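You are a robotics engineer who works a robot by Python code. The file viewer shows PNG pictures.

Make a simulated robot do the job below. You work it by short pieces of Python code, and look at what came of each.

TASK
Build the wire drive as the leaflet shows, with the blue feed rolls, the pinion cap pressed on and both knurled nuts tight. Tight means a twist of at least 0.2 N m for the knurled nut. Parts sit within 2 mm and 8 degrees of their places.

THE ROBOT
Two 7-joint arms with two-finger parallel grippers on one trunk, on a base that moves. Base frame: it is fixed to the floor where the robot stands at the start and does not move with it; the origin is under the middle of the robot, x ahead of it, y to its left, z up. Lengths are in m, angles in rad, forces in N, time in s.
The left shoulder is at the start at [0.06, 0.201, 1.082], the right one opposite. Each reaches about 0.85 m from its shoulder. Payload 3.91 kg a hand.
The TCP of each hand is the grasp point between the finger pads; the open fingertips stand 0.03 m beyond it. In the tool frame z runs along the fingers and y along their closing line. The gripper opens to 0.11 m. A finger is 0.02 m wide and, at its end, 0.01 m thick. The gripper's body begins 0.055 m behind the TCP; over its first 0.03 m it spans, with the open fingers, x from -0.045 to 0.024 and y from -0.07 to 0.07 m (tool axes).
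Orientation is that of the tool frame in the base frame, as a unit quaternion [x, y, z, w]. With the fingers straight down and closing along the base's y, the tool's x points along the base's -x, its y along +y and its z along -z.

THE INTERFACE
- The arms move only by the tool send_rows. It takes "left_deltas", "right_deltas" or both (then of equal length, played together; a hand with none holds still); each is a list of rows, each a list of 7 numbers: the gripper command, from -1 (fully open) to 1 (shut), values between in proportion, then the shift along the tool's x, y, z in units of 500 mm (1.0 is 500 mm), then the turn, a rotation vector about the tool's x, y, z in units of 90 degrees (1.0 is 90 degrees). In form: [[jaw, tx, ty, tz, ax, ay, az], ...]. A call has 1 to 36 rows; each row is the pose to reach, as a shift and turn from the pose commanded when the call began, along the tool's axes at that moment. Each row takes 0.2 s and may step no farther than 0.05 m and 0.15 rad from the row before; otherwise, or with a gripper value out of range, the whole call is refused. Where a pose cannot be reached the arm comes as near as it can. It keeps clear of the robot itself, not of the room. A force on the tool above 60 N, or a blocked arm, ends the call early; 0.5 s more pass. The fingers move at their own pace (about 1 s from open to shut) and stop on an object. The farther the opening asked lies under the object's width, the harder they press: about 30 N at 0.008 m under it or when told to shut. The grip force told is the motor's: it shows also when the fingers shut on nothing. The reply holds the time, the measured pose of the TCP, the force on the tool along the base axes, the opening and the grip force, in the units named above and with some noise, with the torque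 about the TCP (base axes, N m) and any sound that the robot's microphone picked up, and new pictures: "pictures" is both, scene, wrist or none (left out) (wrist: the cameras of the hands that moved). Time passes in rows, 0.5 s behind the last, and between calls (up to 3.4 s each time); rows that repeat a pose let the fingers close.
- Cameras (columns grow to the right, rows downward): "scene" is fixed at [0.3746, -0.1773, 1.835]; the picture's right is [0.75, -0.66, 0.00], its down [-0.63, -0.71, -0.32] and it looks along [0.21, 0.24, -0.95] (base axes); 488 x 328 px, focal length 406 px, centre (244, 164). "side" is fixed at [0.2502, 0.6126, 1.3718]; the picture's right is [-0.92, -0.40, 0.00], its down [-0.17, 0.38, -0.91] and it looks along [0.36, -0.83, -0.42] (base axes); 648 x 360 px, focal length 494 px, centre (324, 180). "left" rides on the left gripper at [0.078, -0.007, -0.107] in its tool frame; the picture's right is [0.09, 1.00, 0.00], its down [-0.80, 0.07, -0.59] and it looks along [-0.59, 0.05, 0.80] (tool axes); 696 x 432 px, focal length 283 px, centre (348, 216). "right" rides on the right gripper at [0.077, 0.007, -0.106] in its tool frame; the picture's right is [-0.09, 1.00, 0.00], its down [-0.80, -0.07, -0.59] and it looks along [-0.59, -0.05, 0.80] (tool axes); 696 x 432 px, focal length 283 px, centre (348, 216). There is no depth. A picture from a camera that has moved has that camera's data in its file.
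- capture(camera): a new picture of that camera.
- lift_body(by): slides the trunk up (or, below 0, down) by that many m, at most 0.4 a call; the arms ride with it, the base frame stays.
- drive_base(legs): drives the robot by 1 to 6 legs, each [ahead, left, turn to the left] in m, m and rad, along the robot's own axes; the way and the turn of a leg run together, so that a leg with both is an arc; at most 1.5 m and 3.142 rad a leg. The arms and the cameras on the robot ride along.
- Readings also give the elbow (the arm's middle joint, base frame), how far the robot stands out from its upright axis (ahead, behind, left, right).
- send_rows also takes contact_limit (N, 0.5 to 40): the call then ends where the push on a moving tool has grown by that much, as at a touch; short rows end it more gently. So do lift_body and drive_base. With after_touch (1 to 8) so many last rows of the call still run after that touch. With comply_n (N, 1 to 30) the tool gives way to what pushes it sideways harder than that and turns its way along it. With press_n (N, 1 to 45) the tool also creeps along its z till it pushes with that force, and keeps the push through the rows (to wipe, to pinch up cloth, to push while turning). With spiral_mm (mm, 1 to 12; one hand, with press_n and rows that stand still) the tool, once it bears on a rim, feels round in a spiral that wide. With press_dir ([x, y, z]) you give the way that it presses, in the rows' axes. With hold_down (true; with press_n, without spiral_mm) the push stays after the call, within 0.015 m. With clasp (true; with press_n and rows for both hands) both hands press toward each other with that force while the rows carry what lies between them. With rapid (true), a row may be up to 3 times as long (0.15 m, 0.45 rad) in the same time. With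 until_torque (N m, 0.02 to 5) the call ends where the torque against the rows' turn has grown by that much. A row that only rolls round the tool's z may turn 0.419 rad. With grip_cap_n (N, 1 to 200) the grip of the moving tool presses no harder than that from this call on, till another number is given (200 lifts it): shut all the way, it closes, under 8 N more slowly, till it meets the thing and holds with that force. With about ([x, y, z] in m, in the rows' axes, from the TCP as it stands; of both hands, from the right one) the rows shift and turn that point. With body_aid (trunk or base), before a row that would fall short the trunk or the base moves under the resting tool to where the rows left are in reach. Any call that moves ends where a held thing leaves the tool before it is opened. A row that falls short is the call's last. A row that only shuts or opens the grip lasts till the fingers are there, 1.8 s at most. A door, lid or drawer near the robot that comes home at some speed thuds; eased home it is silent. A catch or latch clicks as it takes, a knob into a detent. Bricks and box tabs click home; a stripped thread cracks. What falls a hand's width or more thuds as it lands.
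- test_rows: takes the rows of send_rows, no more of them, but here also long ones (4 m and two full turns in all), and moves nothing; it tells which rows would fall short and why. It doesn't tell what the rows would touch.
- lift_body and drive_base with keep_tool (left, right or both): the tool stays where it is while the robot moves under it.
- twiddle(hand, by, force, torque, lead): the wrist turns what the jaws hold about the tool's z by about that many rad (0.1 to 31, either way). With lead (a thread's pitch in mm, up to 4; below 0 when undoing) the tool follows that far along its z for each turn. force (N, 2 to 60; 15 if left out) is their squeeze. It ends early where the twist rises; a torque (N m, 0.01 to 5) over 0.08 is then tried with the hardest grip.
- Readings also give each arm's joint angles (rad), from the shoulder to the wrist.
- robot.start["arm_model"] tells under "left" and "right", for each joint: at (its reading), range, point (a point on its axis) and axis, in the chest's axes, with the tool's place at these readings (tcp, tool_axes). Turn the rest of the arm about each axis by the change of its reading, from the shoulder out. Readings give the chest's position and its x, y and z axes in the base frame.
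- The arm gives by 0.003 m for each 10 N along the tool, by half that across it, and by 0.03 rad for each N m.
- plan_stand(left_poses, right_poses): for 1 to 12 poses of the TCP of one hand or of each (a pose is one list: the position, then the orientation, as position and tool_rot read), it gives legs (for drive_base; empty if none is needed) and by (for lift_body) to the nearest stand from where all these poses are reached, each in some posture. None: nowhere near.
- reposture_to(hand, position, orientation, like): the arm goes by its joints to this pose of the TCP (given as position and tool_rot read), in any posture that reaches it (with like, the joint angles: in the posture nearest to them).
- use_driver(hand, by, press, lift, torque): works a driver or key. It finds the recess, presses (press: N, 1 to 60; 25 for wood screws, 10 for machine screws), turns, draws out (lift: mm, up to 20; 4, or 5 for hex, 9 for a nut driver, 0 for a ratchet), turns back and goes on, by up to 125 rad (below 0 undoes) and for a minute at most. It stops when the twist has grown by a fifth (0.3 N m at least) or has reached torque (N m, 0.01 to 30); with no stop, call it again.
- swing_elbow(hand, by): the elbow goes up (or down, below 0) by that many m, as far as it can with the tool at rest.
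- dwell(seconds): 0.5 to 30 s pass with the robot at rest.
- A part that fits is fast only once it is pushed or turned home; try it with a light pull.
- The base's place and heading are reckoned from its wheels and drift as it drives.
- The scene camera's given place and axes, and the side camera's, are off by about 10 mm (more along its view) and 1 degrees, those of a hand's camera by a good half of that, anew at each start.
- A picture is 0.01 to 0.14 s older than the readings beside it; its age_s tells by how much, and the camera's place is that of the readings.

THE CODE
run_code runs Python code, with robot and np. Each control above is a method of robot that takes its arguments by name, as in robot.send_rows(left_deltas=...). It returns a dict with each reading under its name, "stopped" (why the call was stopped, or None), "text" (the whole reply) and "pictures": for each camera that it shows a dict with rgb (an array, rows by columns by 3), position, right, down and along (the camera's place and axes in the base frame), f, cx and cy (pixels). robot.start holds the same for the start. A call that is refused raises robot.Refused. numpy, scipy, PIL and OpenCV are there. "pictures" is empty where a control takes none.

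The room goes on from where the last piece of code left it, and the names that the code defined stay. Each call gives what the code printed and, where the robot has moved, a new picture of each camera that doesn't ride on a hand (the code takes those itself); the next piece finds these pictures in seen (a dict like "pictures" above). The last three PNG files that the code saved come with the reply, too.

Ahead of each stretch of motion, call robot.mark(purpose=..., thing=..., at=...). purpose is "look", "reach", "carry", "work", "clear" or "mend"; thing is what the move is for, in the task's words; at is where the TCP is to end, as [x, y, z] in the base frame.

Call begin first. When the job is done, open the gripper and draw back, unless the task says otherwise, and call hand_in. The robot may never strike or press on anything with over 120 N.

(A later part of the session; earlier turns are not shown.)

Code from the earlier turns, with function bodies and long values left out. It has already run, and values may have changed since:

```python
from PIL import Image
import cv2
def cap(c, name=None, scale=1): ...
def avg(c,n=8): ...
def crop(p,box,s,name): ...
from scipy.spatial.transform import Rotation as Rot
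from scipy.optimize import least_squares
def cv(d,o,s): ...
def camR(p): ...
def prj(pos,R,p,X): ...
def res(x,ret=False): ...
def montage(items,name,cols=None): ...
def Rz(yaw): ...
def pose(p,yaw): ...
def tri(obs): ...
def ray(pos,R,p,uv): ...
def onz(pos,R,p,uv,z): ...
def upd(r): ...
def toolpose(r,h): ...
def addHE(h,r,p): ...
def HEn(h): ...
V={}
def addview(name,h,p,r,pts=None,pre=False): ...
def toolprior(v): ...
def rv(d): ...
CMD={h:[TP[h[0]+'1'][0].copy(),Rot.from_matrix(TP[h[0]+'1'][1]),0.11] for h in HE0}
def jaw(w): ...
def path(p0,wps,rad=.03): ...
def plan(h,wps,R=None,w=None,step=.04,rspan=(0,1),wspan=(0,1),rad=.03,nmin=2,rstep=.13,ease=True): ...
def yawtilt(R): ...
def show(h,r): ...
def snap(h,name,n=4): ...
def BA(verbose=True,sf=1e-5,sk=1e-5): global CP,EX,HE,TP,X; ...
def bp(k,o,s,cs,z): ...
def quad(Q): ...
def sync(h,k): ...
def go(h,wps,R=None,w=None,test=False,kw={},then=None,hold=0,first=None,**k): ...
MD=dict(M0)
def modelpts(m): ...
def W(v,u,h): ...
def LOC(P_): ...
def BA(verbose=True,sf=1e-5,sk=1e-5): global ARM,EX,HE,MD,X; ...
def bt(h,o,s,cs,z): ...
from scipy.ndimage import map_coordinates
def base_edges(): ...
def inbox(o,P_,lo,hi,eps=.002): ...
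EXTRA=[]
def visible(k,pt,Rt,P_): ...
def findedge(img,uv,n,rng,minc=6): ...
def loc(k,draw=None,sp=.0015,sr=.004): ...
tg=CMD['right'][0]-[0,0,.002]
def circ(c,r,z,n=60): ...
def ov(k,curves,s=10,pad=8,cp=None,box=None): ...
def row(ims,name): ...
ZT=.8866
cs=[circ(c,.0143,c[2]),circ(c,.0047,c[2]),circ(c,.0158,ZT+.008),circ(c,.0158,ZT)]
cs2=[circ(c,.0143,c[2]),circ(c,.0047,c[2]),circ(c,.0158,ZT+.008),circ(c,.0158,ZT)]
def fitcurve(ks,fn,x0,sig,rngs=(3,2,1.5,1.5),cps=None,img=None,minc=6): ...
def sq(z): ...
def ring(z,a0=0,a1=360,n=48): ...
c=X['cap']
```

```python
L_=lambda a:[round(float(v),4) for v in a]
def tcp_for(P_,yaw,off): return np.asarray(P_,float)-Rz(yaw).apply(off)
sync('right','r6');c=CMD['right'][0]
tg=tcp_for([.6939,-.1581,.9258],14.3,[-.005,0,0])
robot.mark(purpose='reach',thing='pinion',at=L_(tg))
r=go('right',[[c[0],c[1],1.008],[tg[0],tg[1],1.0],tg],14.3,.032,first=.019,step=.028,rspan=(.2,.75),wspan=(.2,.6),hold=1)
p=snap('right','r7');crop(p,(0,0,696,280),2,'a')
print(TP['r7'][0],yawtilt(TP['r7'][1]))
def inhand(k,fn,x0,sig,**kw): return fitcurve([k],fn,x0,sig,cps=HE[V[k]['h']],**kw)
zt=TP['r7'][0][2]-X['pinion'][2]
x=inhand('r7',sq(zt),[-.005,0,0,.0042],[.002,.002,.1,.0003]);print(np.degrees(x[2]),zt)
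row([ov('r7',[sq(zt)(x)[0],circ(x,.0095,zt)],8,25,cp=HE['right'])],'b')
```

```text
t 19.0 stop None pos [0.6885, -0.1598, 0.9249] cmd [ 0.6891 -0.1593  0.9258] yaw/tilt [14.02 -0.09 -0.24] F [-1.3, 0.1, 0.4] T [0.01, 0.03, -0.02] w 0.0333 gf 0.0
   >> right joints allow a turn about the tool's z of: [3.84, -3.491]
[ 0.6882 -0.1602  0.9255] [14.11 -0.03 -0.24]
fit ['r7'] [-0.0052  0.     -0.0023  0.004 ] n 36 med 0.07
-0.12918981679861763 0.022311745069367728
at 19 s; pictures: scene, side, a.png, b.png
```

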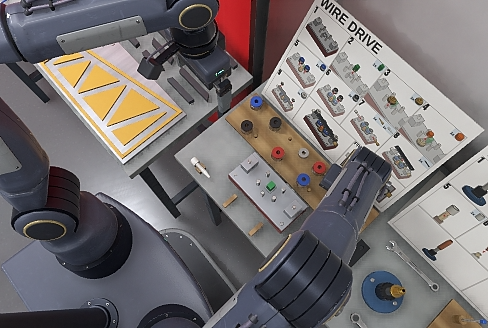

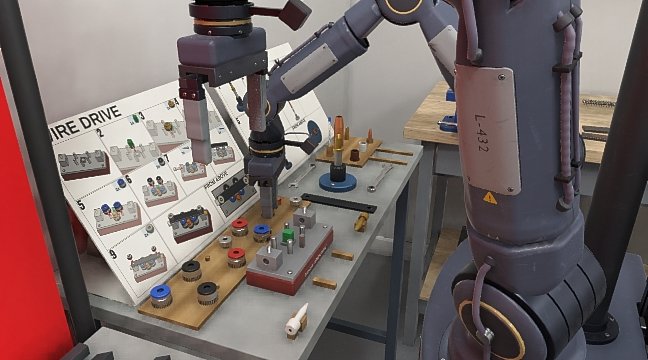

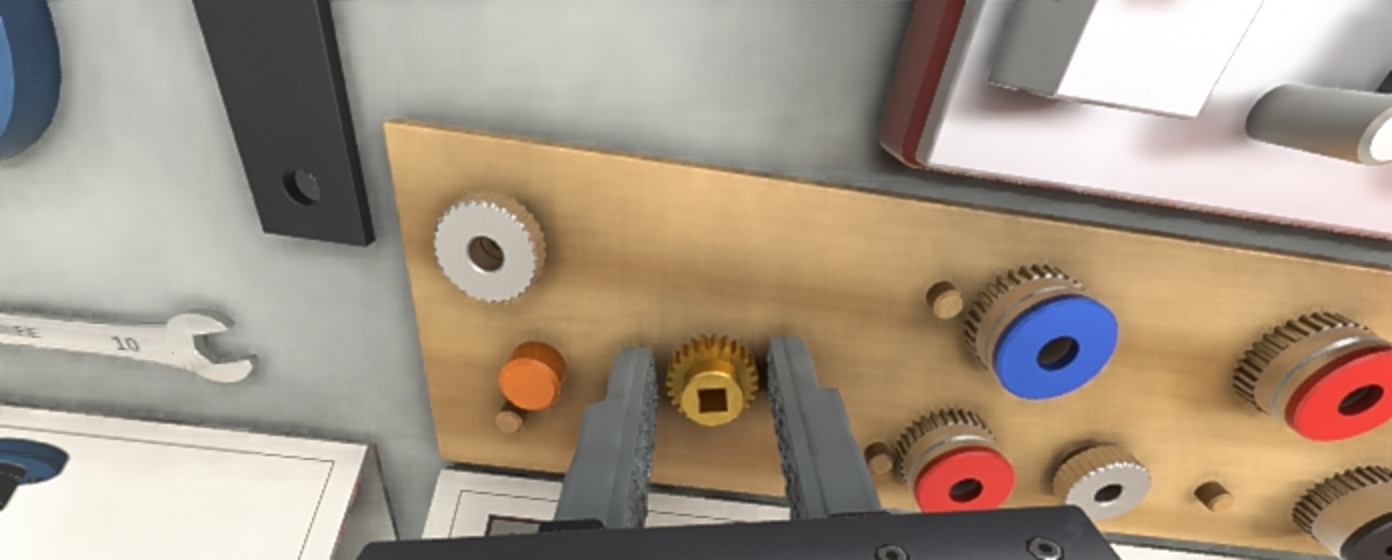

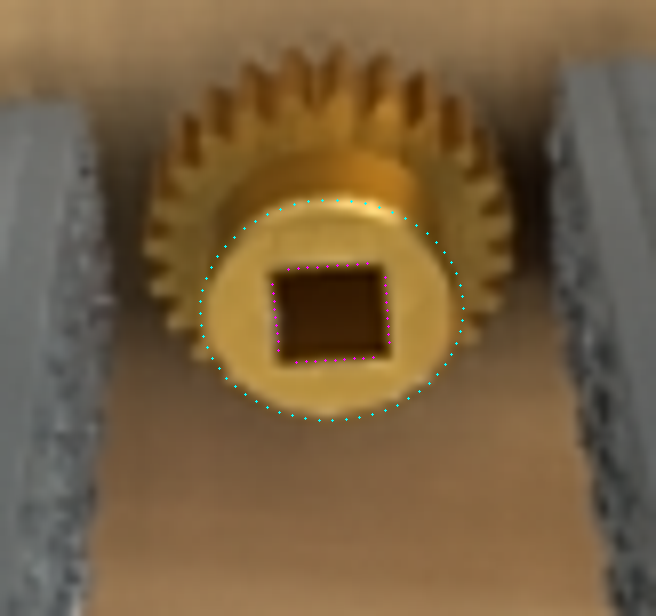

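```python
RAD=dict(blueA=.005,blueB=.005,redA=.005,redB=.005,blackA=.005,blackB=.005,nutA=.0042,nutB=.0042)
def addholes(k,ns,rngs=(3.5,2,1.5)):
    for n in ns:
        c=X[n];x=fitcurve([k],ring(c[2]),[c[0],c[1],RAD[n]],[.002,.002,.0005],rngs=rngs,minc=4)
        V[k]['pts'][n]=tuple(prj(*CP[k],V[k]['p'],np.array([x[0],x[1],c[2]])))
addholes('r7',['nutB','blueB','redA','redB','nutA'])
V['r7']['pts']['pinion']=tuple(prj(*HE['right'],p,np.array([x[0],x[1],zt])))
V['r7']['pts'].update(cv(dict(trayNR=(384,123),plFR=(928,163),pegC=(947,304)),(0,0),2))
BA()
print(TP['r7'][0],X['pinion'],X['nutB'],X['nutA'],X['blueB'])
c=X['pinion'];c2=[.7012,-.2118]
row([ov('r7',[circ(c,.0093,c[2]-.008,40),circ(c,.014,c[2]-.008),circ(c,.014,c[2]-.016)],12,4),ov('r7',[circ(c2,.009,.8975,40),circ(c2,.009,ZT)],12,8)],'b')
```

```text
fit ['r7'] [ 0.6608 -0.222   0.0043] n 48 med 0.13
fit ['r7'] [ 0.6596 -0.0746  0.005 ] n 48 med 0.04
fit ['r7'] [0.6587 0.0131 0.005 ] n 48 med 0.05
fit ['r7'] [ 0.7083 -0.077   0.0049] n 48 med 0.03
fit ['r7'] [ 0.7068 -0.0259  0.004 ] n 48 med 0.11
he [[-0.0013 -0.0012  0.0013  0.0015 -0.0003 -0.0027]
 [ 0.0083 -0.004  -0.0086  0.0065  0.002  -0.0065]] 
sd [[0.0006 0.0008 0.0007 0.0039 0.0042 0.0027]
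 [0.0003 0.0003 0.0006 0.0012 0.0016 0.0021]] od [ 0.001   0.0005 -0.0011] ex [-0.0007  0.      0.     -0.     -0.     -0.    ] arm [-0.     -0.0012  0.      0.0025  0.0012 -0.0002] rms 0.8911497288727863
scene [ 0.0102  0.0029 -0.0137 -0.0124  0.004   0.016 ] screwL [-0.67 -0.61]
side [-0.0058  0.0047  0.0064 -0.0034  0.0089 -0.0057] pinNL [-0.13  0.87]
l0 [ 0.0004 -0.      0.0007 -0.0016  0.0019  0.0001] studR [-1.28  0.91]
l1 [-0.0004 -0.0004 -0.0006  0.0018 -0.0021 -0.0003] plNL [0.03 0.59]
r0 [-0.0003  0.0001  0.0001  0.0004  0.0029 -0.    ] trayNR [-0.56  0.68]
r1 [ 0.0001  0.0023 -0.0013  0.0004 -0.001  -0.0007] studL [ 0.87 -0.09]
r2 [ 0.0002 -0.0009  0.0001  0.0004  0.     -0.001 ] plFR [0.55 0.68]
r3 [ 0.0002 -0.0003 -0.0003 -0.0002 -0.0007  0.002 ] bRnoB [-1.3  -0.55]
r4 [-0.0005 -0.      0.0002 -0.0001  0.     -0.0005] bLnoB [-1.13 -0.29]
r7 [ 0.0001  0.0007  0.0003  0.0007  0.0003 -0.0001] pegC [0.29 0.37]
left [-0.   0.   0.   0.4  0.1  0.  -0.1 -0.8]
right [-0.3  0.2 -0.1  0.3  0.3  0.1 -0.5  0.1  0.5 -0.   1.2 -0.6 -1.1 -0.1 -0.   0.7]
{'x': 0.5859, 'y': -0.0391, 'z': 0.9141, 'yaw': 0.0308, 'pinU': 0.0258, 'pinV': 0.0151, 'pinH': 0.0248, 'studU': 0.0715, 'studH': 0.0378, 'bi': 0.0599, 'bo': 0.0831, 'bV': 0.0175, 'bH': 0.0256, 'holeH': 0.0148, 'plU': 0.0887, 'plN': -0.0489, 'plF': 0.0332, 'scU': 0.0773, 'scV': -0.0387, 'scH': 0.0026, 'shV': -0.0264, 'shH': 0.0238, 'poH': 0.005}
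[ 0.6882 -0.1595  0.9257] [ 0.6937 -0.1584  0.9027] [ 0.661  -0.2215  0.9023] [ 0.7075 -0.0243  0.9022] [ 0.6598 -0.0736  0.9093]
at 19 s; pictures: b.png
```

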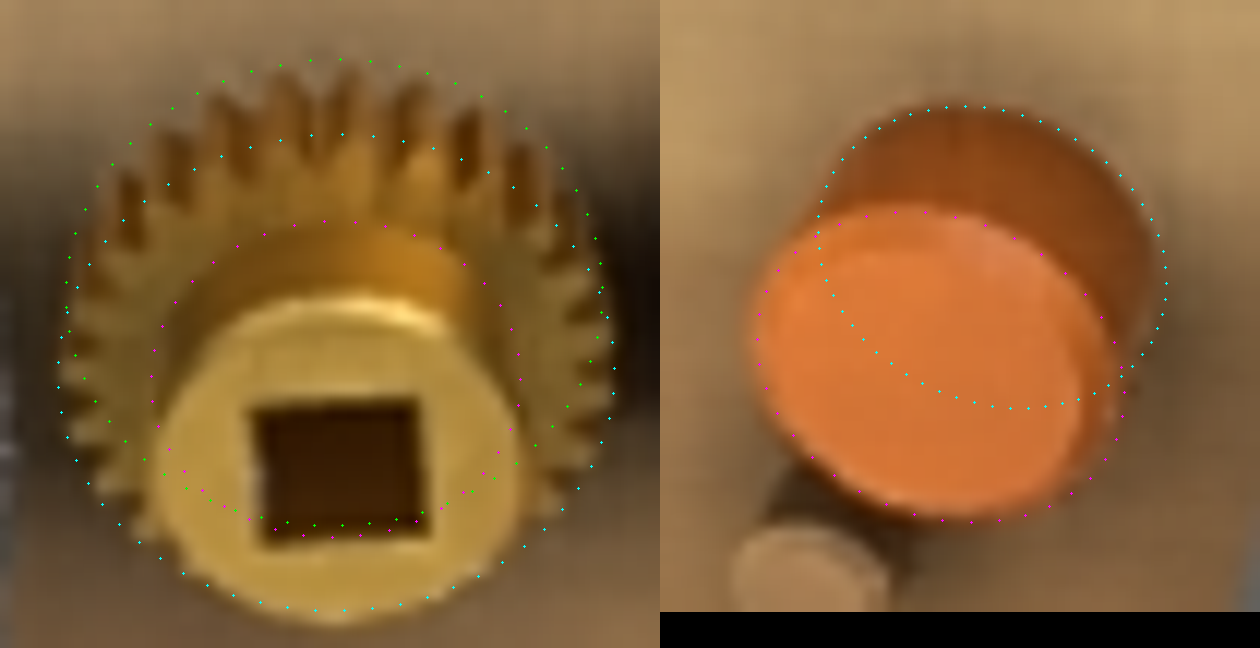

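```python
def grip(h,w=0.,cap=None):
    kw={} if cap is None else dict(grip_cap_n=cap)
    r=upd(robot.send_rows(**{h+'_deltas':[[jaw(w),0,0,0,0,0,0]]},**kw));CMD[h][2]=w;show(h,r);return r
YB=np.degrees(MD['yaw'])
r=grip('right',0,25)
assert .016<r['right_width']<.021
sync('right','r7');c=CMD['right'][0];zt=TP['r7'][0][2]-X['pinion'][2]
p=snap('right','r8');x=inhand('r8',sq(zt),[-.0055,0,0,.0042],[.002,.002,.1,.0003]);print(np.degrees(x[2]),zt)
yw=YB+np.degrees(x[2])
tg=tcp_for(W(MD['shV'],0,.068),yw,[x[0],x[1],0])
robot.mark(purpose='carry',thing='pinion',at=L_(tg))
r=go('right',[[c[0],c[1],1.012],[tg[0],tg[1],1.012],tg],yw,step=.028,rspan=(.15,.8),hold=1)
p=snap('right','r9');loc('r9','a');x=inhand('r9',sq(zt),[-.0055,0,0,.0042],[.002,.002,.1,.0003]);print(np.degrees(x[2]))
pt,Rt=TP['r9'];print('bottom',LOC(pt+Rt@[x[0],x[1],zt+.016]))
crop(p,(290,130,420,240),8,'b')
```

```text
t 20.2 stop None pos [0.6875, -0.1599, 0.9263] cmd [ 0.6891 -0.1593  0.9258] yaw/tilt [14.36  0.11  0.01] F [-0.6, 0.7, 0.1] T [0.02, 0.0, -0.01] w 0.0176 gf 22.5
   >> left_mean force: [0.01, -0.11, 0.02]
   >> right_mean force: [0.08, -0.06, -0.03]
   >> right joints allow a turn about the tool's z of: [3.84, -3.491]
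fit ['r8'] [-0.0056  0.0001  0.0053  0.004 ] n 36 med 0.06
0.30518962886561024 0.023002327641430842
t 23.4 stop None pos [0.5536, -0.0407, 0.9815] cmd [ 0.5539 -0.0403  0.9821] yaw/tilt [ 2.52  0.12 -0.11] F [0.1, -0.1, -0.6] T [-0.02, -0.05, 0.01] w 0.0176 gf 22.5
   >> right joints allow a turn about the tool's z of: [3.491, -4.189]
r9 n 107 med 0.27 dx [ 0.0014 -0.0001 -0.0005  0.0007  0.0062 -0.0017] LOC [-0.0313  0.      0.0673] [ 2.4  -0.21 -0.02] tip45 [-0.0315  0.      0.0223]
fit ['r9'] [-0.0056  0.0002  0.0171  0.0041] n 36 med 0.05
0.9787361435181265
bottom [-0.0258  0.0003  0.0283]
at 23 s; pictures: scene, side, a.png, b.png
```

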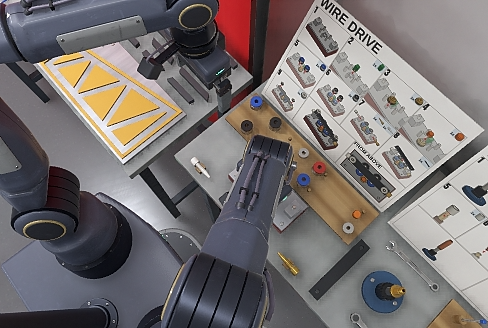

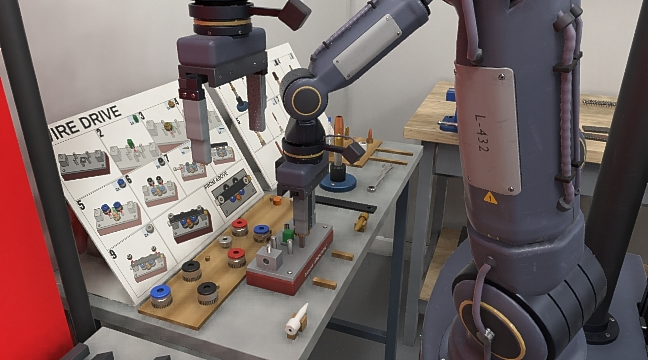

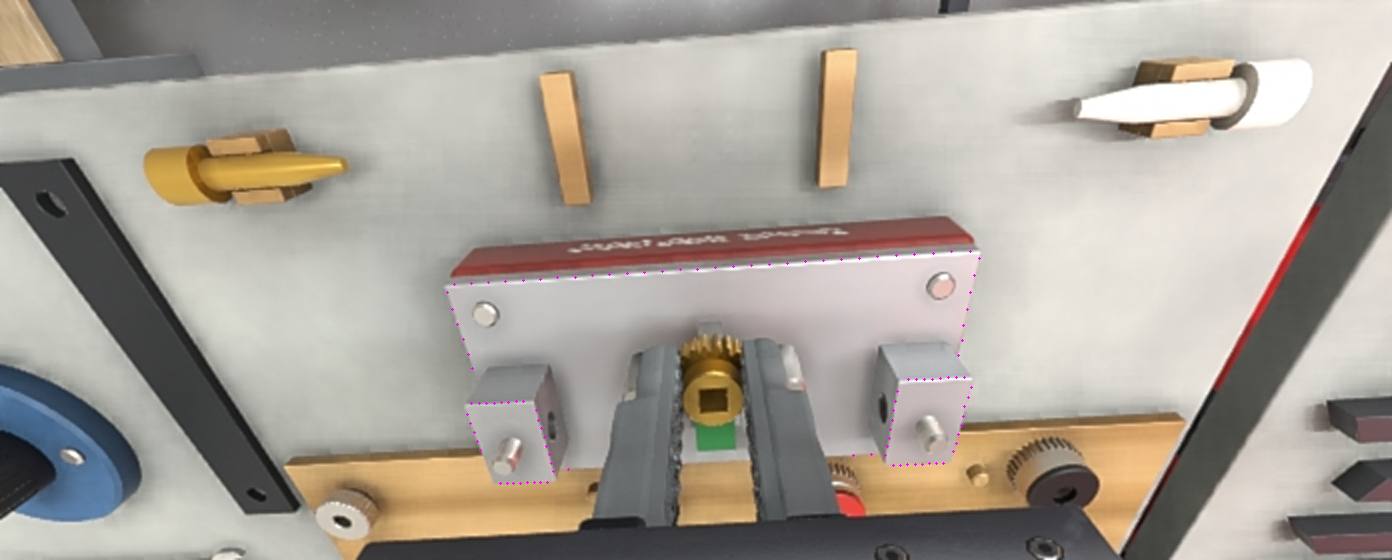

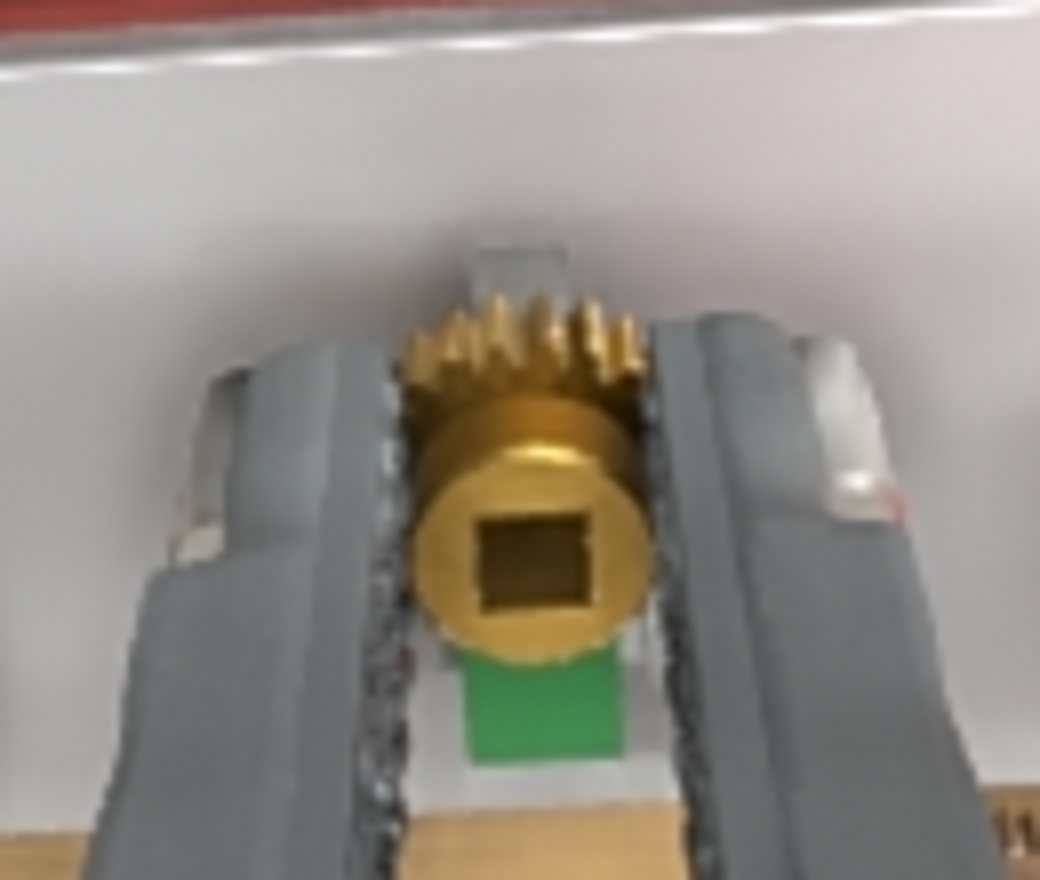

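```python
def tiles(k,ns,name,r=11,s=10,cols=6):
    p=V[k]['p'];ims=[];org={}
    for n in ns:
        uv=prj(*CP[k],p,X[n]);o=np.round(uv).astype(int)-r;org[n]=o
        im=np.array(Image.fromarray(p['rgb']).crop((o[0],o[1],o[0]+2*r,o[1]+2*r)).resize((2*r*s,2*r*s),Image.BICUBIC))
        q=(uv-o)*s;cv2.circle(im,(int(q[0]),int(q[1])),2,(255,0,255),-1);cv2.putText(im,n,(2,14),0,.5,(0,0,255),1);ims.append(im)
    w=2*r*s;M=np.zeros((w*((len(ims)+cols-1)//cols),w*min(cols,len(ims)),3),np.uint8)
    for i,im in enumerate(ims): M[(i//cols)*w:(i//cols+1)*w,(i%cols)*w:(i%cols+1)*w]=im
    Image.fromarray(M).save(name+'.png');V[k]['til']=(org,s,w)
def settiles(k,**d):
    org,s,w=V[k]['til']
    for n,uv in d.items(): V[k]['pts'][n]=tuple(org[n]+np.mod(uv,w)/s)
tiles('r9',['screwR','screwL','studR','studL','plNR','plNL','bRno','bRni','bRfi','bLno','bLni','bLfi','btip','wtip','barN','barF','nutB','blackA'],'a')
print(LOC(bp('r9',(290,130),8,[(471,252),(569,246)],MD['z'])))
```

```text
[[-0.0297 -0.0043  0.    ]
 [-0.0297  0.0043  0.    ]]
at 23 s; pictures: a.png
```

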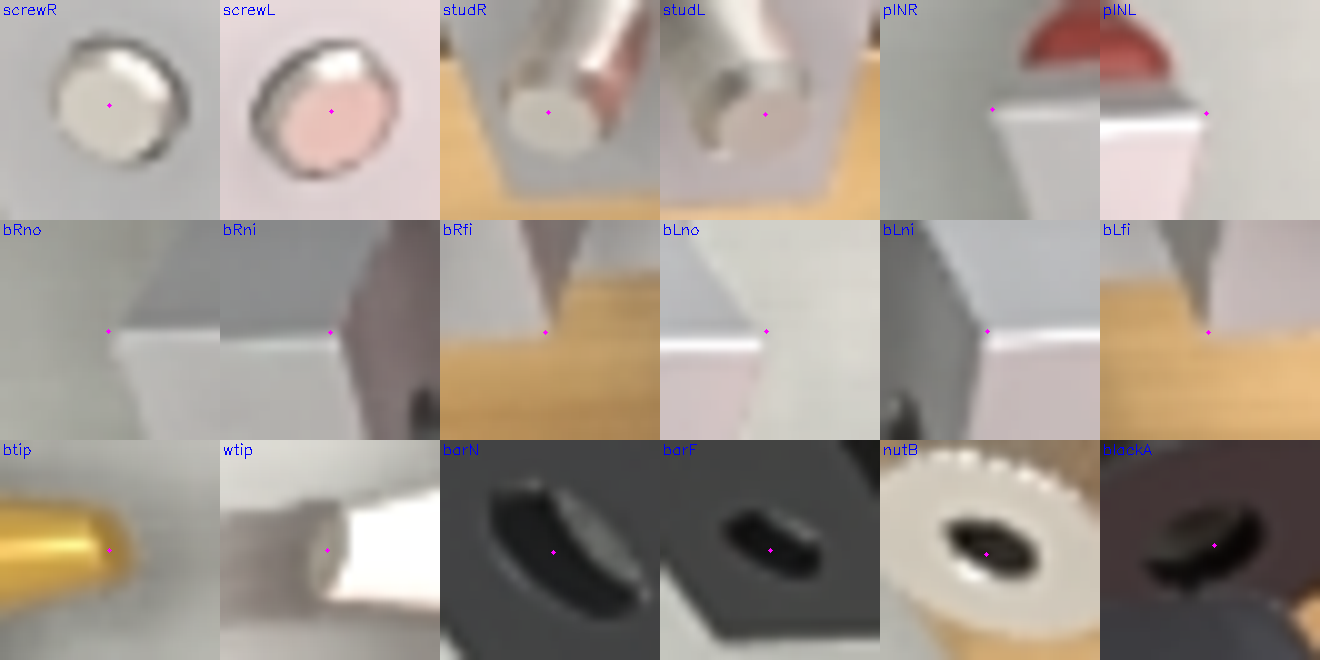

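```python
settiles('r9',screwR=(112,113),screwL=(331,121),studR=(551,121),studL=(764,121),plNR=(994,113),plNL=(1205,121),bRno=(112,339),bRni=(338,340),bRfi=(553,335),bLno=(766,340),bLni=(986,339),bLfi=(1208,336),btip=(112,548),wtip=(328,550),barN=(562,551),barF=(772,543),nutB=(991,549),blackA=(1204,545))
BA()
pt,Rt=TP['r9'];x=inhand('r9',sq(zt),[-.0055,0,0,.0042],[.002,.002,.1,.0003]);print('bottom',LOC(pt+Rt@[x[0],x[1],zt+.016]),yawtilt(Rt),np.degrees(MD['yaw']))
print(LOC(bp('r9',(290,130),8,[(471,252),(569,246)],MD['z'])))
q=Rt@np.array([np.cos(x[2]),np.sin(x[2]),0]);print('square yaw',np.degrees(np.arctan2(-q[1],-q[0])))
```

```text
he [[-0.0013 -0.0013  0.0013  0.001  -0.0002 -0.003 ]
 [ 0.0082 -0.0042 -0.0086  0.0062  0.002  -0.0071]] 
sd [[0.0006 0.0008 0.0007 0.0039 0.0042 0.0027]
 [0.0003 0.0003 0.0006 0.001  0.0015 0.002 ]] od [ 0.0006  0.0004 -0.0011] ex [-0.0007  0.      0.     -0.     -0.     -0.    ] arm [-0.0001 -0.0011  0.0004  0.0029  0.0012  0.0002] rms 0.8861980531569443
scene [ 0.0099  0.0029 -0.013  -0.0125  0.0039  0.0164] screwL [-0.65 -0.62]
side [-0.0071  0.0049  0.0075 -0.0025  0.0088 -0.0048] pinNL [-0.17  0.83]
l0 [ 0.0004 -0.      0.0006 -0.0014  0.0013  0.0002] shaft [-0.48  1.34]
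l1 [-0.0004 -0.0003 -0.0005  0.0016 -0.0015 -0.0002] shaft [ 0.63 -0.27]
r0 [-0.0003  0.0001  0.0003  0.0003  0.0026 -0.    ] studR [0.27 0.75]
r1 [ 0.      0.0023 -0.0011  0.0001 -0.0006 -0.0008] studL [ 0.92 -0.11]
r2 [ 0.0002 -0.0009  0.0002  0.0004 -0.0002 -0.0009] plFR [0.57 0.69]
r3 [ 0.0001 -0.0003 -0.0002 -0.0003 -0.0008  0.002 ] bRnoB [-1.39 -0.59]
r4 [-0.0006  0.0001  0.0003 -0.0004  0.0005 -0.0004] bLnoB [-1.12 -0.31]
r7 [-0.      0.0008  0.0003  0.0004  0.0003 -0.0001] pegC [0.29 0.36]
r9 [ 0.0003 -0.0002 -0.0003  0.001  -0.0006 -0.0001] bRfi [-0.38 -0.02]
left [-0.  -0.   0.   0.4  0.1  0.  -0.1 -0.8]
right [-0.3  0.2 -0.1  0.3  0.3  0.1 -0.5  0.1  0.5 -0.   1.2 -0.6 -1.1 -0.1 -0.   0.7]
{'x': 0.5858, 'y': -0.039, 'z': 0.9141, 'yaw': 0.0314, 'pinU': 0.0258, 'pinV': 0.0151, 'pinH': 0.0249, 'studU': 0.0716, 'studH': 0.0379, 'bi': 0.0599, 'bo': 0.0832, 'bV': 0.0175, 'bH': 0.0256, 'holeH': 0.0149, 'plU': 0.0887, 'plN': -0.049, 'plF': 0.0332, 'scU': 0.0773, 'scV': -0.0387, 'scH': 0.0027, 'shV': -0.0264, 'shH': 0.0238, 'poH': 0.005}
fit ['r9'] [-0.0056  0.0002  0.017   0.0041] n 36 med 0.05
bottom [-0.0266  0.0001  0.0286] [ 2.49  0.18 -0.  ] 1.7999867034069077
[[-0.0301 -0.0044  0.    ]
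 [-0.0301  0.0042  0.    ]]
square yaw 1.5171544163303887
at 23 s; pictures: none, as the robot has not moved
```

```python
def rows_to(h,poses):
    p0,R0,w=CMD[h]
    return [[jaw(q[2] if len(q)>2 else w)]+list(map(float,R0.inv().apply(np.asarray(q[0])-p0)/.5))+list(map(float,(R0.inv()*q[1]).as_rotvec()/(np.pi/2))) for q in poses]
def send(h,poses,**kw):
    r=upd(robot.send_rows(**{h+'_deltas':rows_to(h,poses)},**kw));q=poses[-1]
    CMD[h]=[np.array(q[0],float),q[1],q[2] if len(q)>2 else CMD[h][2]]
    if r['stopped'] or 'press_n' in kw: CMD[h][0]=np.array(r[h+'_position']);CMD[h][1]=Rot.from_quat(r[h+'_tool_rot'])
    show(h,r);return r
def slide(h,corr,ds,dirv=(0,0,-1),dR=None,**kw):
    p0,R0,w=CMD[h];ps=[]
    for i,d in enumerate(ds):
        a=min(1,(i+1)/2);R=R0 if dR is None else Rot.from_rotvec(np.array(dR)*a)*R0
        ps.append((p0+np.array(corr)*a+np.array(dirv)*d/1000,R))
    return send(h,ps,**kw)
RB=lambda d:rv([0,0,MD['yaw']])@np.array(d,float)
sync('right','r9')
robot.mark(purpose='carry',thing='pinion',at=L_(CMD['right'][0]-[0,0,.0286]))
r=slide('right',RB([.0002,-.0001,0]),[1.5,3,4.2,5.4,6.6,8,10,13,17,21,24,26.5,28,29,30,30.8,30.8],contact_limit=5)
p=snap('right','r10');loc('r10');crop(p,(290,130,420,240),7,'b')
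```

```text
t 25.4 stop stopped in row 8 (right hand): the force on the tool changed by as much as was asked; the commanded pose now lies on the row's line, as far along as the tool got pos [0.554, -0.0412, 0.9746] cmd [ 0.554  -0.0412  0.9746] yaw/tilt [2.52 0.   0.  ] F [-0.8, 1.4, -1.7] T [0.04, 0.05, 0.0] w 0.0176 gf 22.4
   >> right joints allow a turn about the tool's z of: [3.491, -4.189]
   >> stopped in row 8 (right hand): the force on the tool changed by as much as was asked; the commanded pose now lies on the row's line, as far along as the tool got
r10 n 98 med 0.24 dx [ 0.0009  0.0003  0.0003  0.0001  0.002  -0.0012] LOC [-0.0318 -0.0005  0.061 ] [ 2.44 -0.09  0.07] tip45 [-0.0319 -0.0004  0.016 ]
at 25 s; pictures: scene, side, b.png
```

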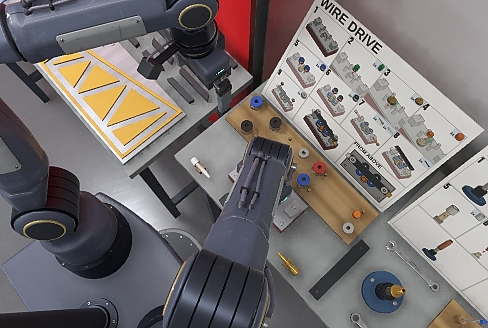

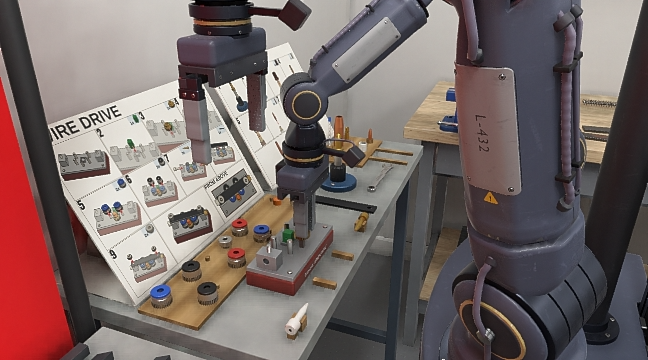

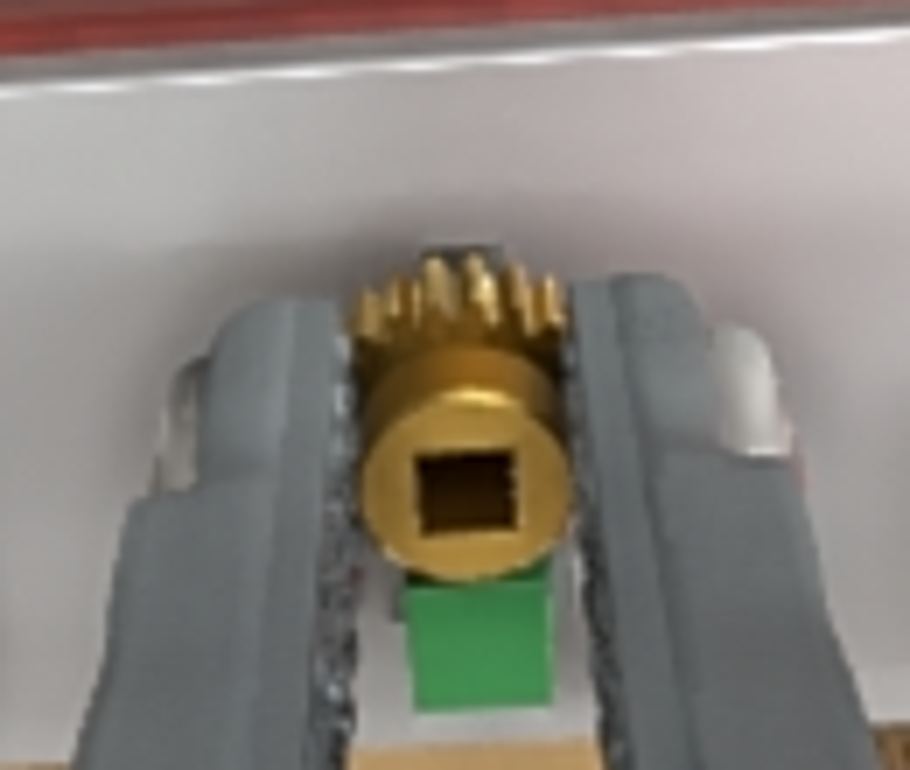

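```python
x=inhand('r10',sq(zt),[-.0055,0,0,.0042],[.002,.002,.1,.0003])
robot.mark(purpose='carry',thing='pinion',at=L_(CMD['right'][0]-[0,0,.022]))
r=slide('right',RB([0,.0004,0]),[.5,1.2,2.2,3.4,5,7,10,13,16,18.5,20.5,21.5,22.5,23.5,24.3,24.3],contact_limit=8)
p=snap('right','r11');loc('r11');crop(p,(290,130,420,240),7,'b')
x=inhand('r11',sq(zt),[-.0055,0,0,.0042],[.002,.002,.1,.0003])
```

```text
fit ['r10'] [-0.0056  0.0001  0.0013  0.004 ] n 36 med 0.05
t 29.4 stop stopped in row 16 (right hand): the force on the tool changed by as much as was asked; the commanded pose now lies on the row's line, as far along as the tool got pos [0.5532, -0.0399, 0.9538] cmd [ 0.5532 -0.0399  0.9538] yaw/tilt [2.52 0.   0.  ] F [-1.7, 0.7, -0.5] T [-0.02, 0.04, -0.02] w 0.0176 gf 23.3
   >> right joints allow a turn about the tool's z of: [3.491, -4.189]
   >> stopped in row 16 (right hand): the force on the tool changed by as much as was asked; the commanded pose now lies on the row's line, as far along as the tool got
r11 n 77 med 0.2 dx [ 0.0009 -0.0007 -0.0001  0.0012 -0.0019 -0.0007] LOC [-0.0319 -0.0004  0.0401] [2.43 0.13 0.06] tip45 [-0.0318 -0.0004 -0.0049]
fit ['r11'] [-0.0052  0.0004  0.0425  0.0039] n 30 med 0.25
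at 29 s; pictures: scene, side, b.png
```

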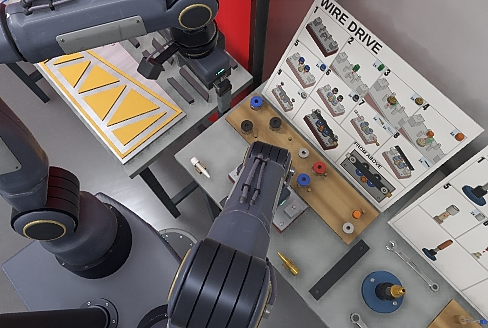

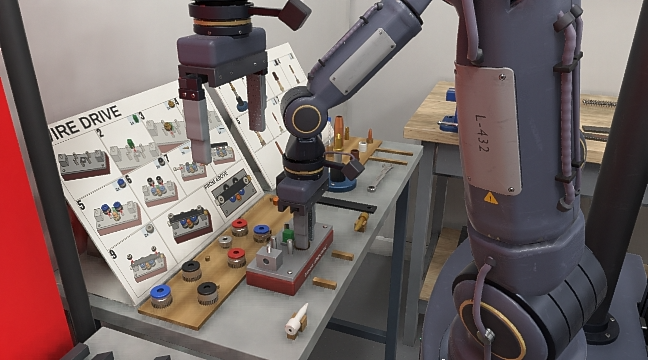

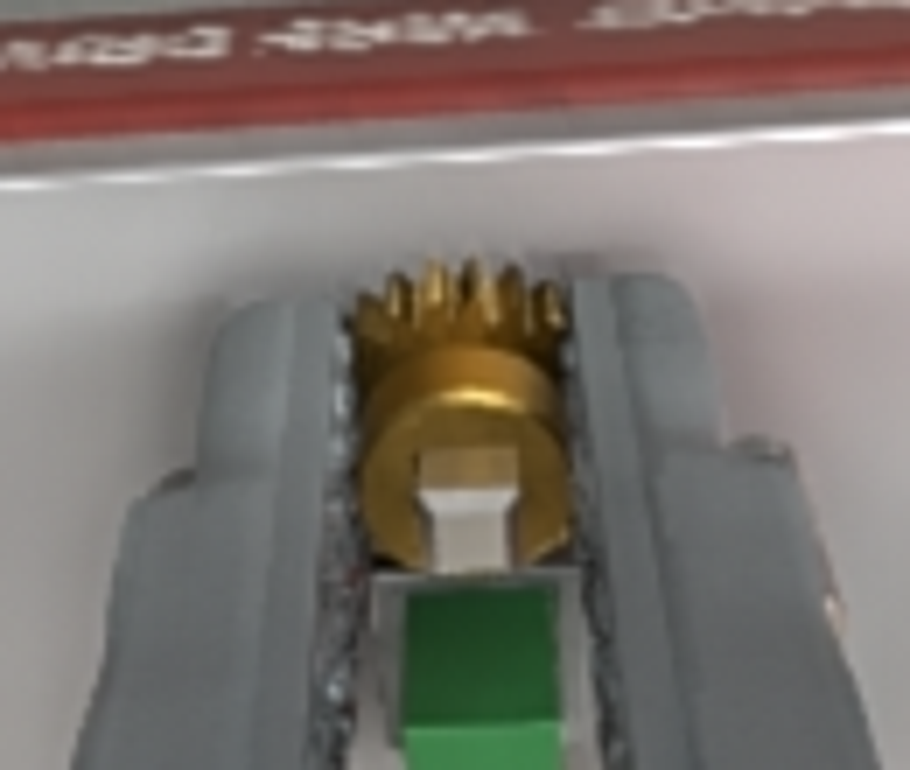

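```python
print('peg',bp('r7',(0,0),2,[(508,422)],.8937))
sync('right','r11');c=CMD['right'][0]
tg=tcp_for([.7011,-.2118,.919],YB,[-.003,0,0])
robot.mark(purpose='reach',thing='pinion cap',at=L_(tg))
r=go('right',[[c[0],c[1],1.012],[tg[0],tg[1],1.0],tg],YB,.032,first=.023,step=.03,rspan=(.2,.75),wspan=(.2,.6),hold=1)
p=snap('right','r12');crop(p,(0,0,696,280),2,'a')
print(TP['r12'][0],yawtilt(TP['r12'][1]))
def pnp(k,sp=.001,sr=.002):
    v=V[k];h=v['h'];p=v['p'];pt0,Rt0=toolprior(v)
    if h=='left': ca=np.array([.6,0,.95]);pt0=rv(ARM[3:])@(pt0-ca)+ca+ARM[:3];Rt0=rv(ARM[3:])@Rt0
    ns=[n for n in v['pts'] if n in X];P_=np.array([X[n] for n in ns]);U=np.array([v['pts'][n] for n in ns])
    def cam(x): pt=pt0+x[:3];Rt=rv(x[3:])@Rt0;return pt+Rt@HE[h][0],Rt@HE[h][1]
    s=least_squares(lambda x:np.r_[(prj(*cam(x),p,P_)-U).ravel()/.3,x[:3]/sp,x[3:]/sr],np.zeros(6),loss='soft_l1',f_scale=2,x_scale=.001);x=s.x
    TP[k]=(pt0+x[:3],rv(x[3:])@Rt0);CP[k]=cam(x)
    print('pnp',k,'max',np.abs(s.fun[:-6]*.3).max().round(2),'dx',x,'pos',TP[k][0],'LOC',LOC(TP[k][0]),yawtilt(TP[k][1]))
addholes('r12',['nutB','blueB','redB','nutA']);pnp('r12')
zt=TP['r12'][0][2]-.8983
x=inhand('r12',ring(zt+.001),[-.003,0,.009],[.002,.002,.0003]);print(zt)
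row([ov('r12',[circ(x,x[2],zt+.001),circ(x,x[2],zt+.012)],8,25,cp=HE['right'])],'b')
```

```text
peg [[ 0.7186 -0.22    0.8937]]
t 33.8 stop None pos [0.6964, -0.2114, 0.9179] cmd [ 0.6981 -0.2119  0.919 ] yaw/tilt [ 1.95  0.   -0.23] F [0.0, -0.1, -0.2] T [0.0, -0.01, -0.03] w 0.0329 gf 0.0
   >> right joints allow a turn about the tool's z of: [3.665, -3.491]
[ 0.6965 -0.2115  0.9182] [ 1.92  0.04 -0.15]
fit ['r12'] [ 0.6605 -0.222   0.0043] n 48 med 0.11
fit ['r12'] [ 0.6594 -0.0749  0.005 ] n 48 med 0.05
fit ['r12'] [ 0.708  -0.0773  0.005 ] n 48 med 0.07
fit ['r12'] [ 0.707  -0.0263  0.0038] n 23 med 0.05
pnp r12 max 0.46 dx [ 0.0003  0.0006  0.0006  0.0019 -0.0001  0.0024] pos [ 0.6968 -0.2109  0.9189] LOC [ 0.1055 -0.1753  0.0048] [ 2.05  0.05 -0.05]
fit ['r12'] [-0.004  -0.0012  0.009 ] n 45 med 0.16
0.020560948472939433
at 34 s; pictures: scene, side, a.png, b.png
```

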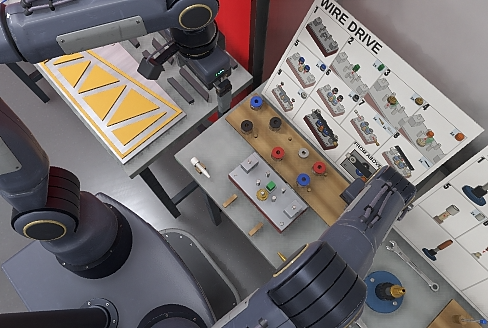

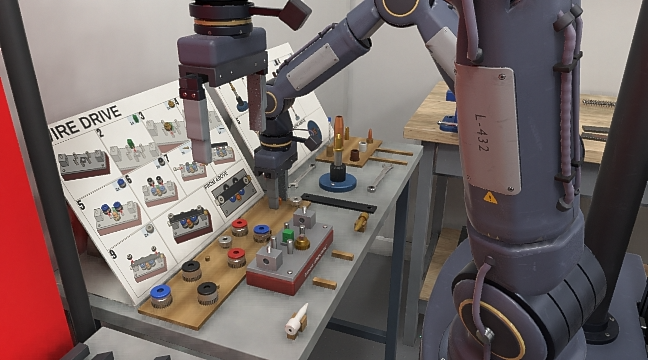

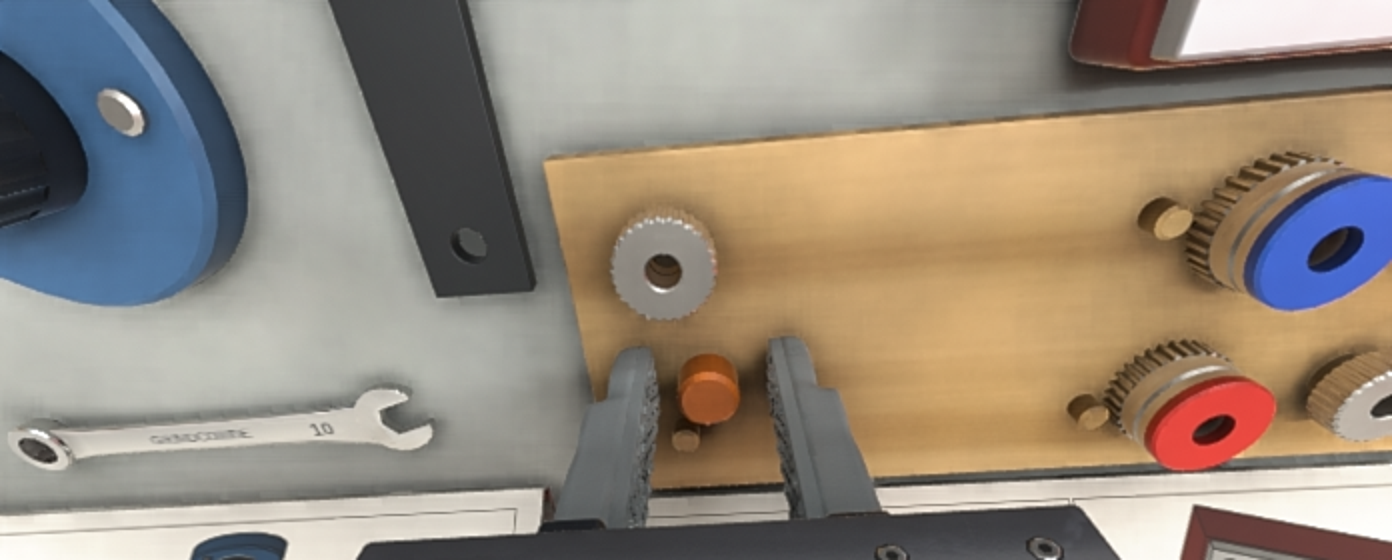

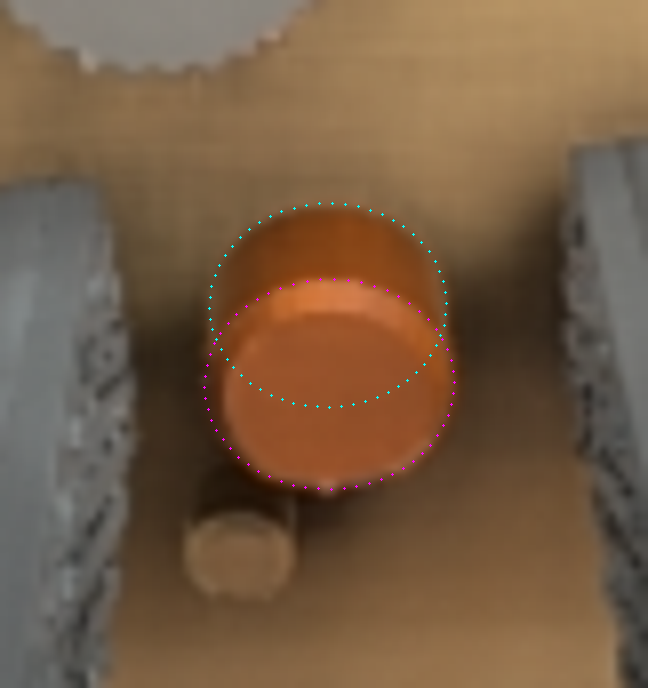

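```python
r=grip('right',0,40)
assert .014<r['right_width']<.020
sync('right','r12');c=CMD['right'][0]
p=snap('right','r13');x=inhand('r13',ring(zt+.001),[-.004,0,.009],[.002,.002,.0003])
tg=tcp_for(W(MD['shV'],0,.061),YB,[x[0],x[1],0])
robot.mark(purpose='carry',thing='pinion cap',at=L_(tg))
r=go('right',[[c[0],c[1],1.008],[tg[0],tg[1],1.008],tg],YB,step=.03,rspan=(.15,.8),hold=1)
p=snap('right','r14');loc('r14');x=inhand('r14',ring(zt+.001),[x[0],0,.009],[.002,.002,.0003])
row([ov('r14',[circ(x,x[2],zt+.001),circ(x,x[2],zt+.012)],8,25,cp=HE['right'])],'b')
T12=['screwR','screwL','studR','studL','plNR','plNL','bRno','bRni','bRfi','bLno','bLni','bLfi']
tiles('r14',T12,'a')
```

```text
t 34.5 stop None pos [0.6959, -0.2114, 0.9181] cmd [ 0.6981 -0.2119  0.919 ] yaw/tilt [ 1.95  0.   -0.23] F [0.0, -0.8, -0.3] T [0.0, -0.03, -0.02] w 0.0169 gf 30.2
   >> left_mean force: [-0.09, 0.04, -0.04]
   >> right_mean force: [-0.06, 0.18, -0.18]
   >> right joints allow a turn about the tool's z of: [3.665, -3.491]
fit ['r13'] [-0.0045 -0.      0.0089] n 45 med 0.18
t 38.2 stop None pos [0.5565, -0.0405, 0.9745] cmd [ 0.5549 -0.04    0.9751] yaw/tilt [ 1.6  -0.23 -0.23] F [0.4, -0.3, -0.4] T [-0.01, 0.03, -0.01] w 0.017 gf 29.6
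   >> right joints allow a turn about the tool's z of: [3.316, -4.189]
r14 n 107 med 0.26 dx [ 0.0014 -0.      0.0001  0.0004  0.0028 -0.002 ] LOC [-0.0286 -0.0001  0.0608] [ 1.51 -0.32 -0.15] tip45 [-0.0288 -0.0002  0.0158]
fit ['r14'] [-0.006 -0.     0.008] n 44 med 0.2
at 38 s; pictures: scene, side, b.png, a.png
```

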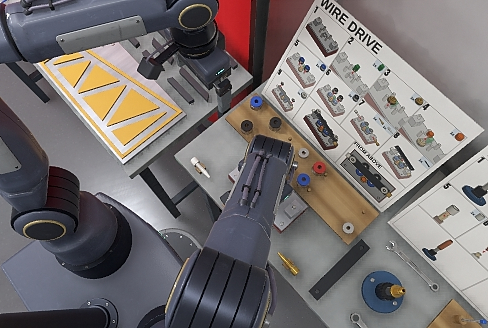

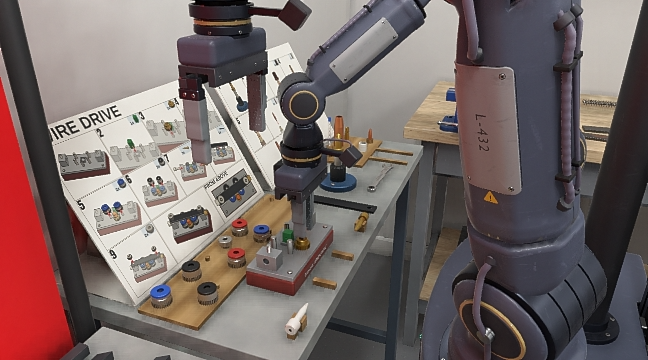

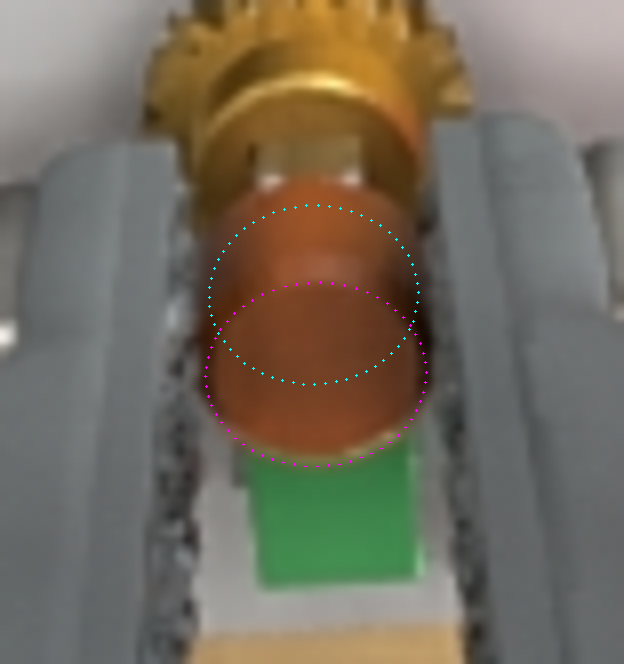

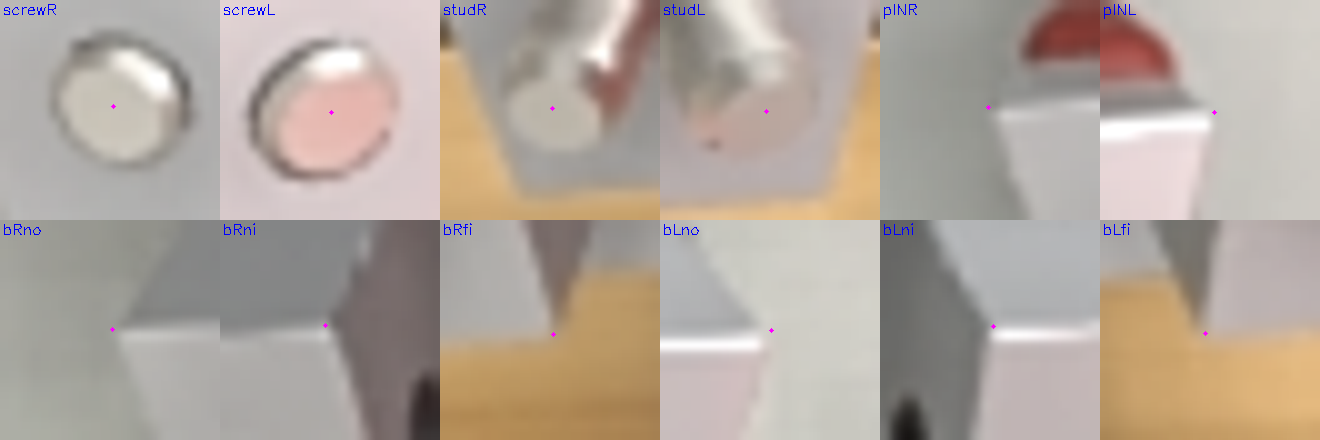

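```python
sync('right','r14')
robot.mark(purpose='carry',thing='pinion cap',at=L_(CMD['right'][0]-[.002,0,.011]))
r=slide('right',RB([-.0020,.0002,0]),[1,2,3,4,5,6,7,8,9,10,11,12,13,13],contact_limit=6)
p=snap('right','r15');loc('r15');crop(p,(290,130,420,240),7,'b')
```

```text
t 41.1 stop None pos [0.5554, -0.0403, 0.9628] cmd [ 0.5552 -0.0399  0.9619] yaw/tilt [ 1.6  -0.11 -0.23] F [-0.1, -0.1, 4.4] T [-0.06, 0.02, 0.01] w 0.017 gf 29.9
   >> right joints allow a turn about the tool's z of: [3.316, -4.189]
r15 n 93 med 0.21 dx [ 0.0008  0.0004  0.0004 -0.0027  0.0017 -0.0027] LOC [-0.03    0.0005  0.05  ] [ 1.46 -0.17 -0.31] tip45 [-0.0302  0.0002  0.005 ]
at 41 s; pictures: scene, side, b.png
```

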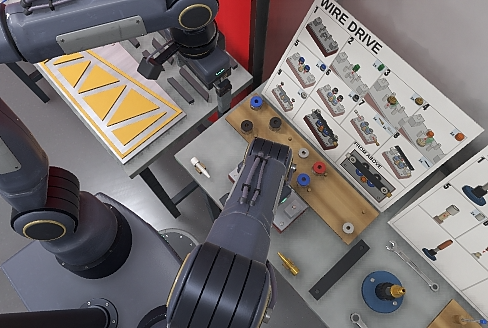

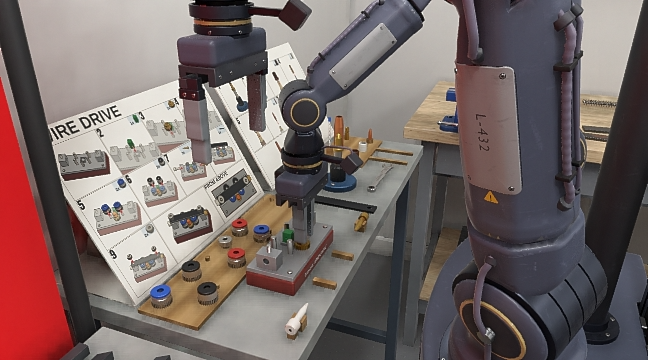

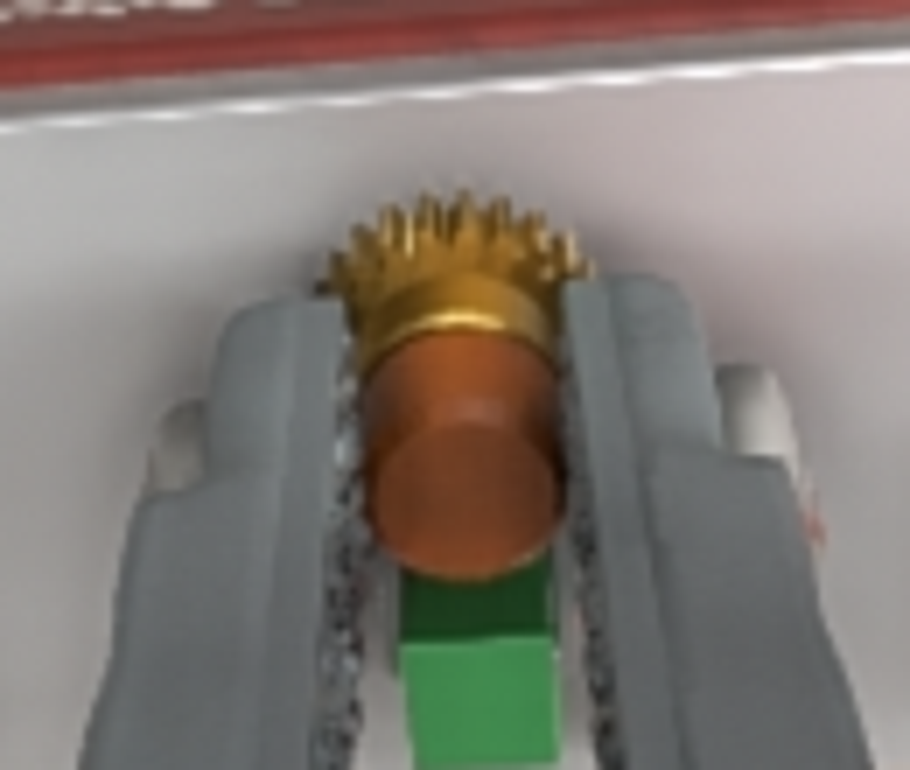

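```python
robot.mark(purpose='work',thing='pinion cap',at=L_(CMD['right'][0]))
q=(CMD['right'][0],CMD['right'][1])
r=send('right',[q]*8,press_n=25)
p=snap('right','r16');loc('r16');crop(p,(290,130,420,240),7,'b')
```

```text
t 42.9 stop None pos [0.5552, -0.0399, 0.9618] cmd [ 0.5552 -0.0399  0.9618] yaw/tilt [ 1.6   0.   -0.23] F [-3.9, -2.2, 25.4] T [-0.04, -0.04, -0.02] w 0.017 gf 30.1
   >> left_mean force: [0.22, 0.24, -0.11]
   >> right_mean force: [-3.52, -1.83, 21.44]
   >> right joints allow a turn about the tool's z of: [3.316, -4.189]
   >> heard: snap
r16 n 84 med 0.18 dx [ 0.0008 -0.0002  0.0002  0.0029 -0.0015 -0.0022] LOC [-0.0303  0.0001  0.0477] [ 1.49  0.13 -0.04] tip45 [-0.0302  0.0001  0.0027]
at 43 s; pictures: scene, side, b.png
```

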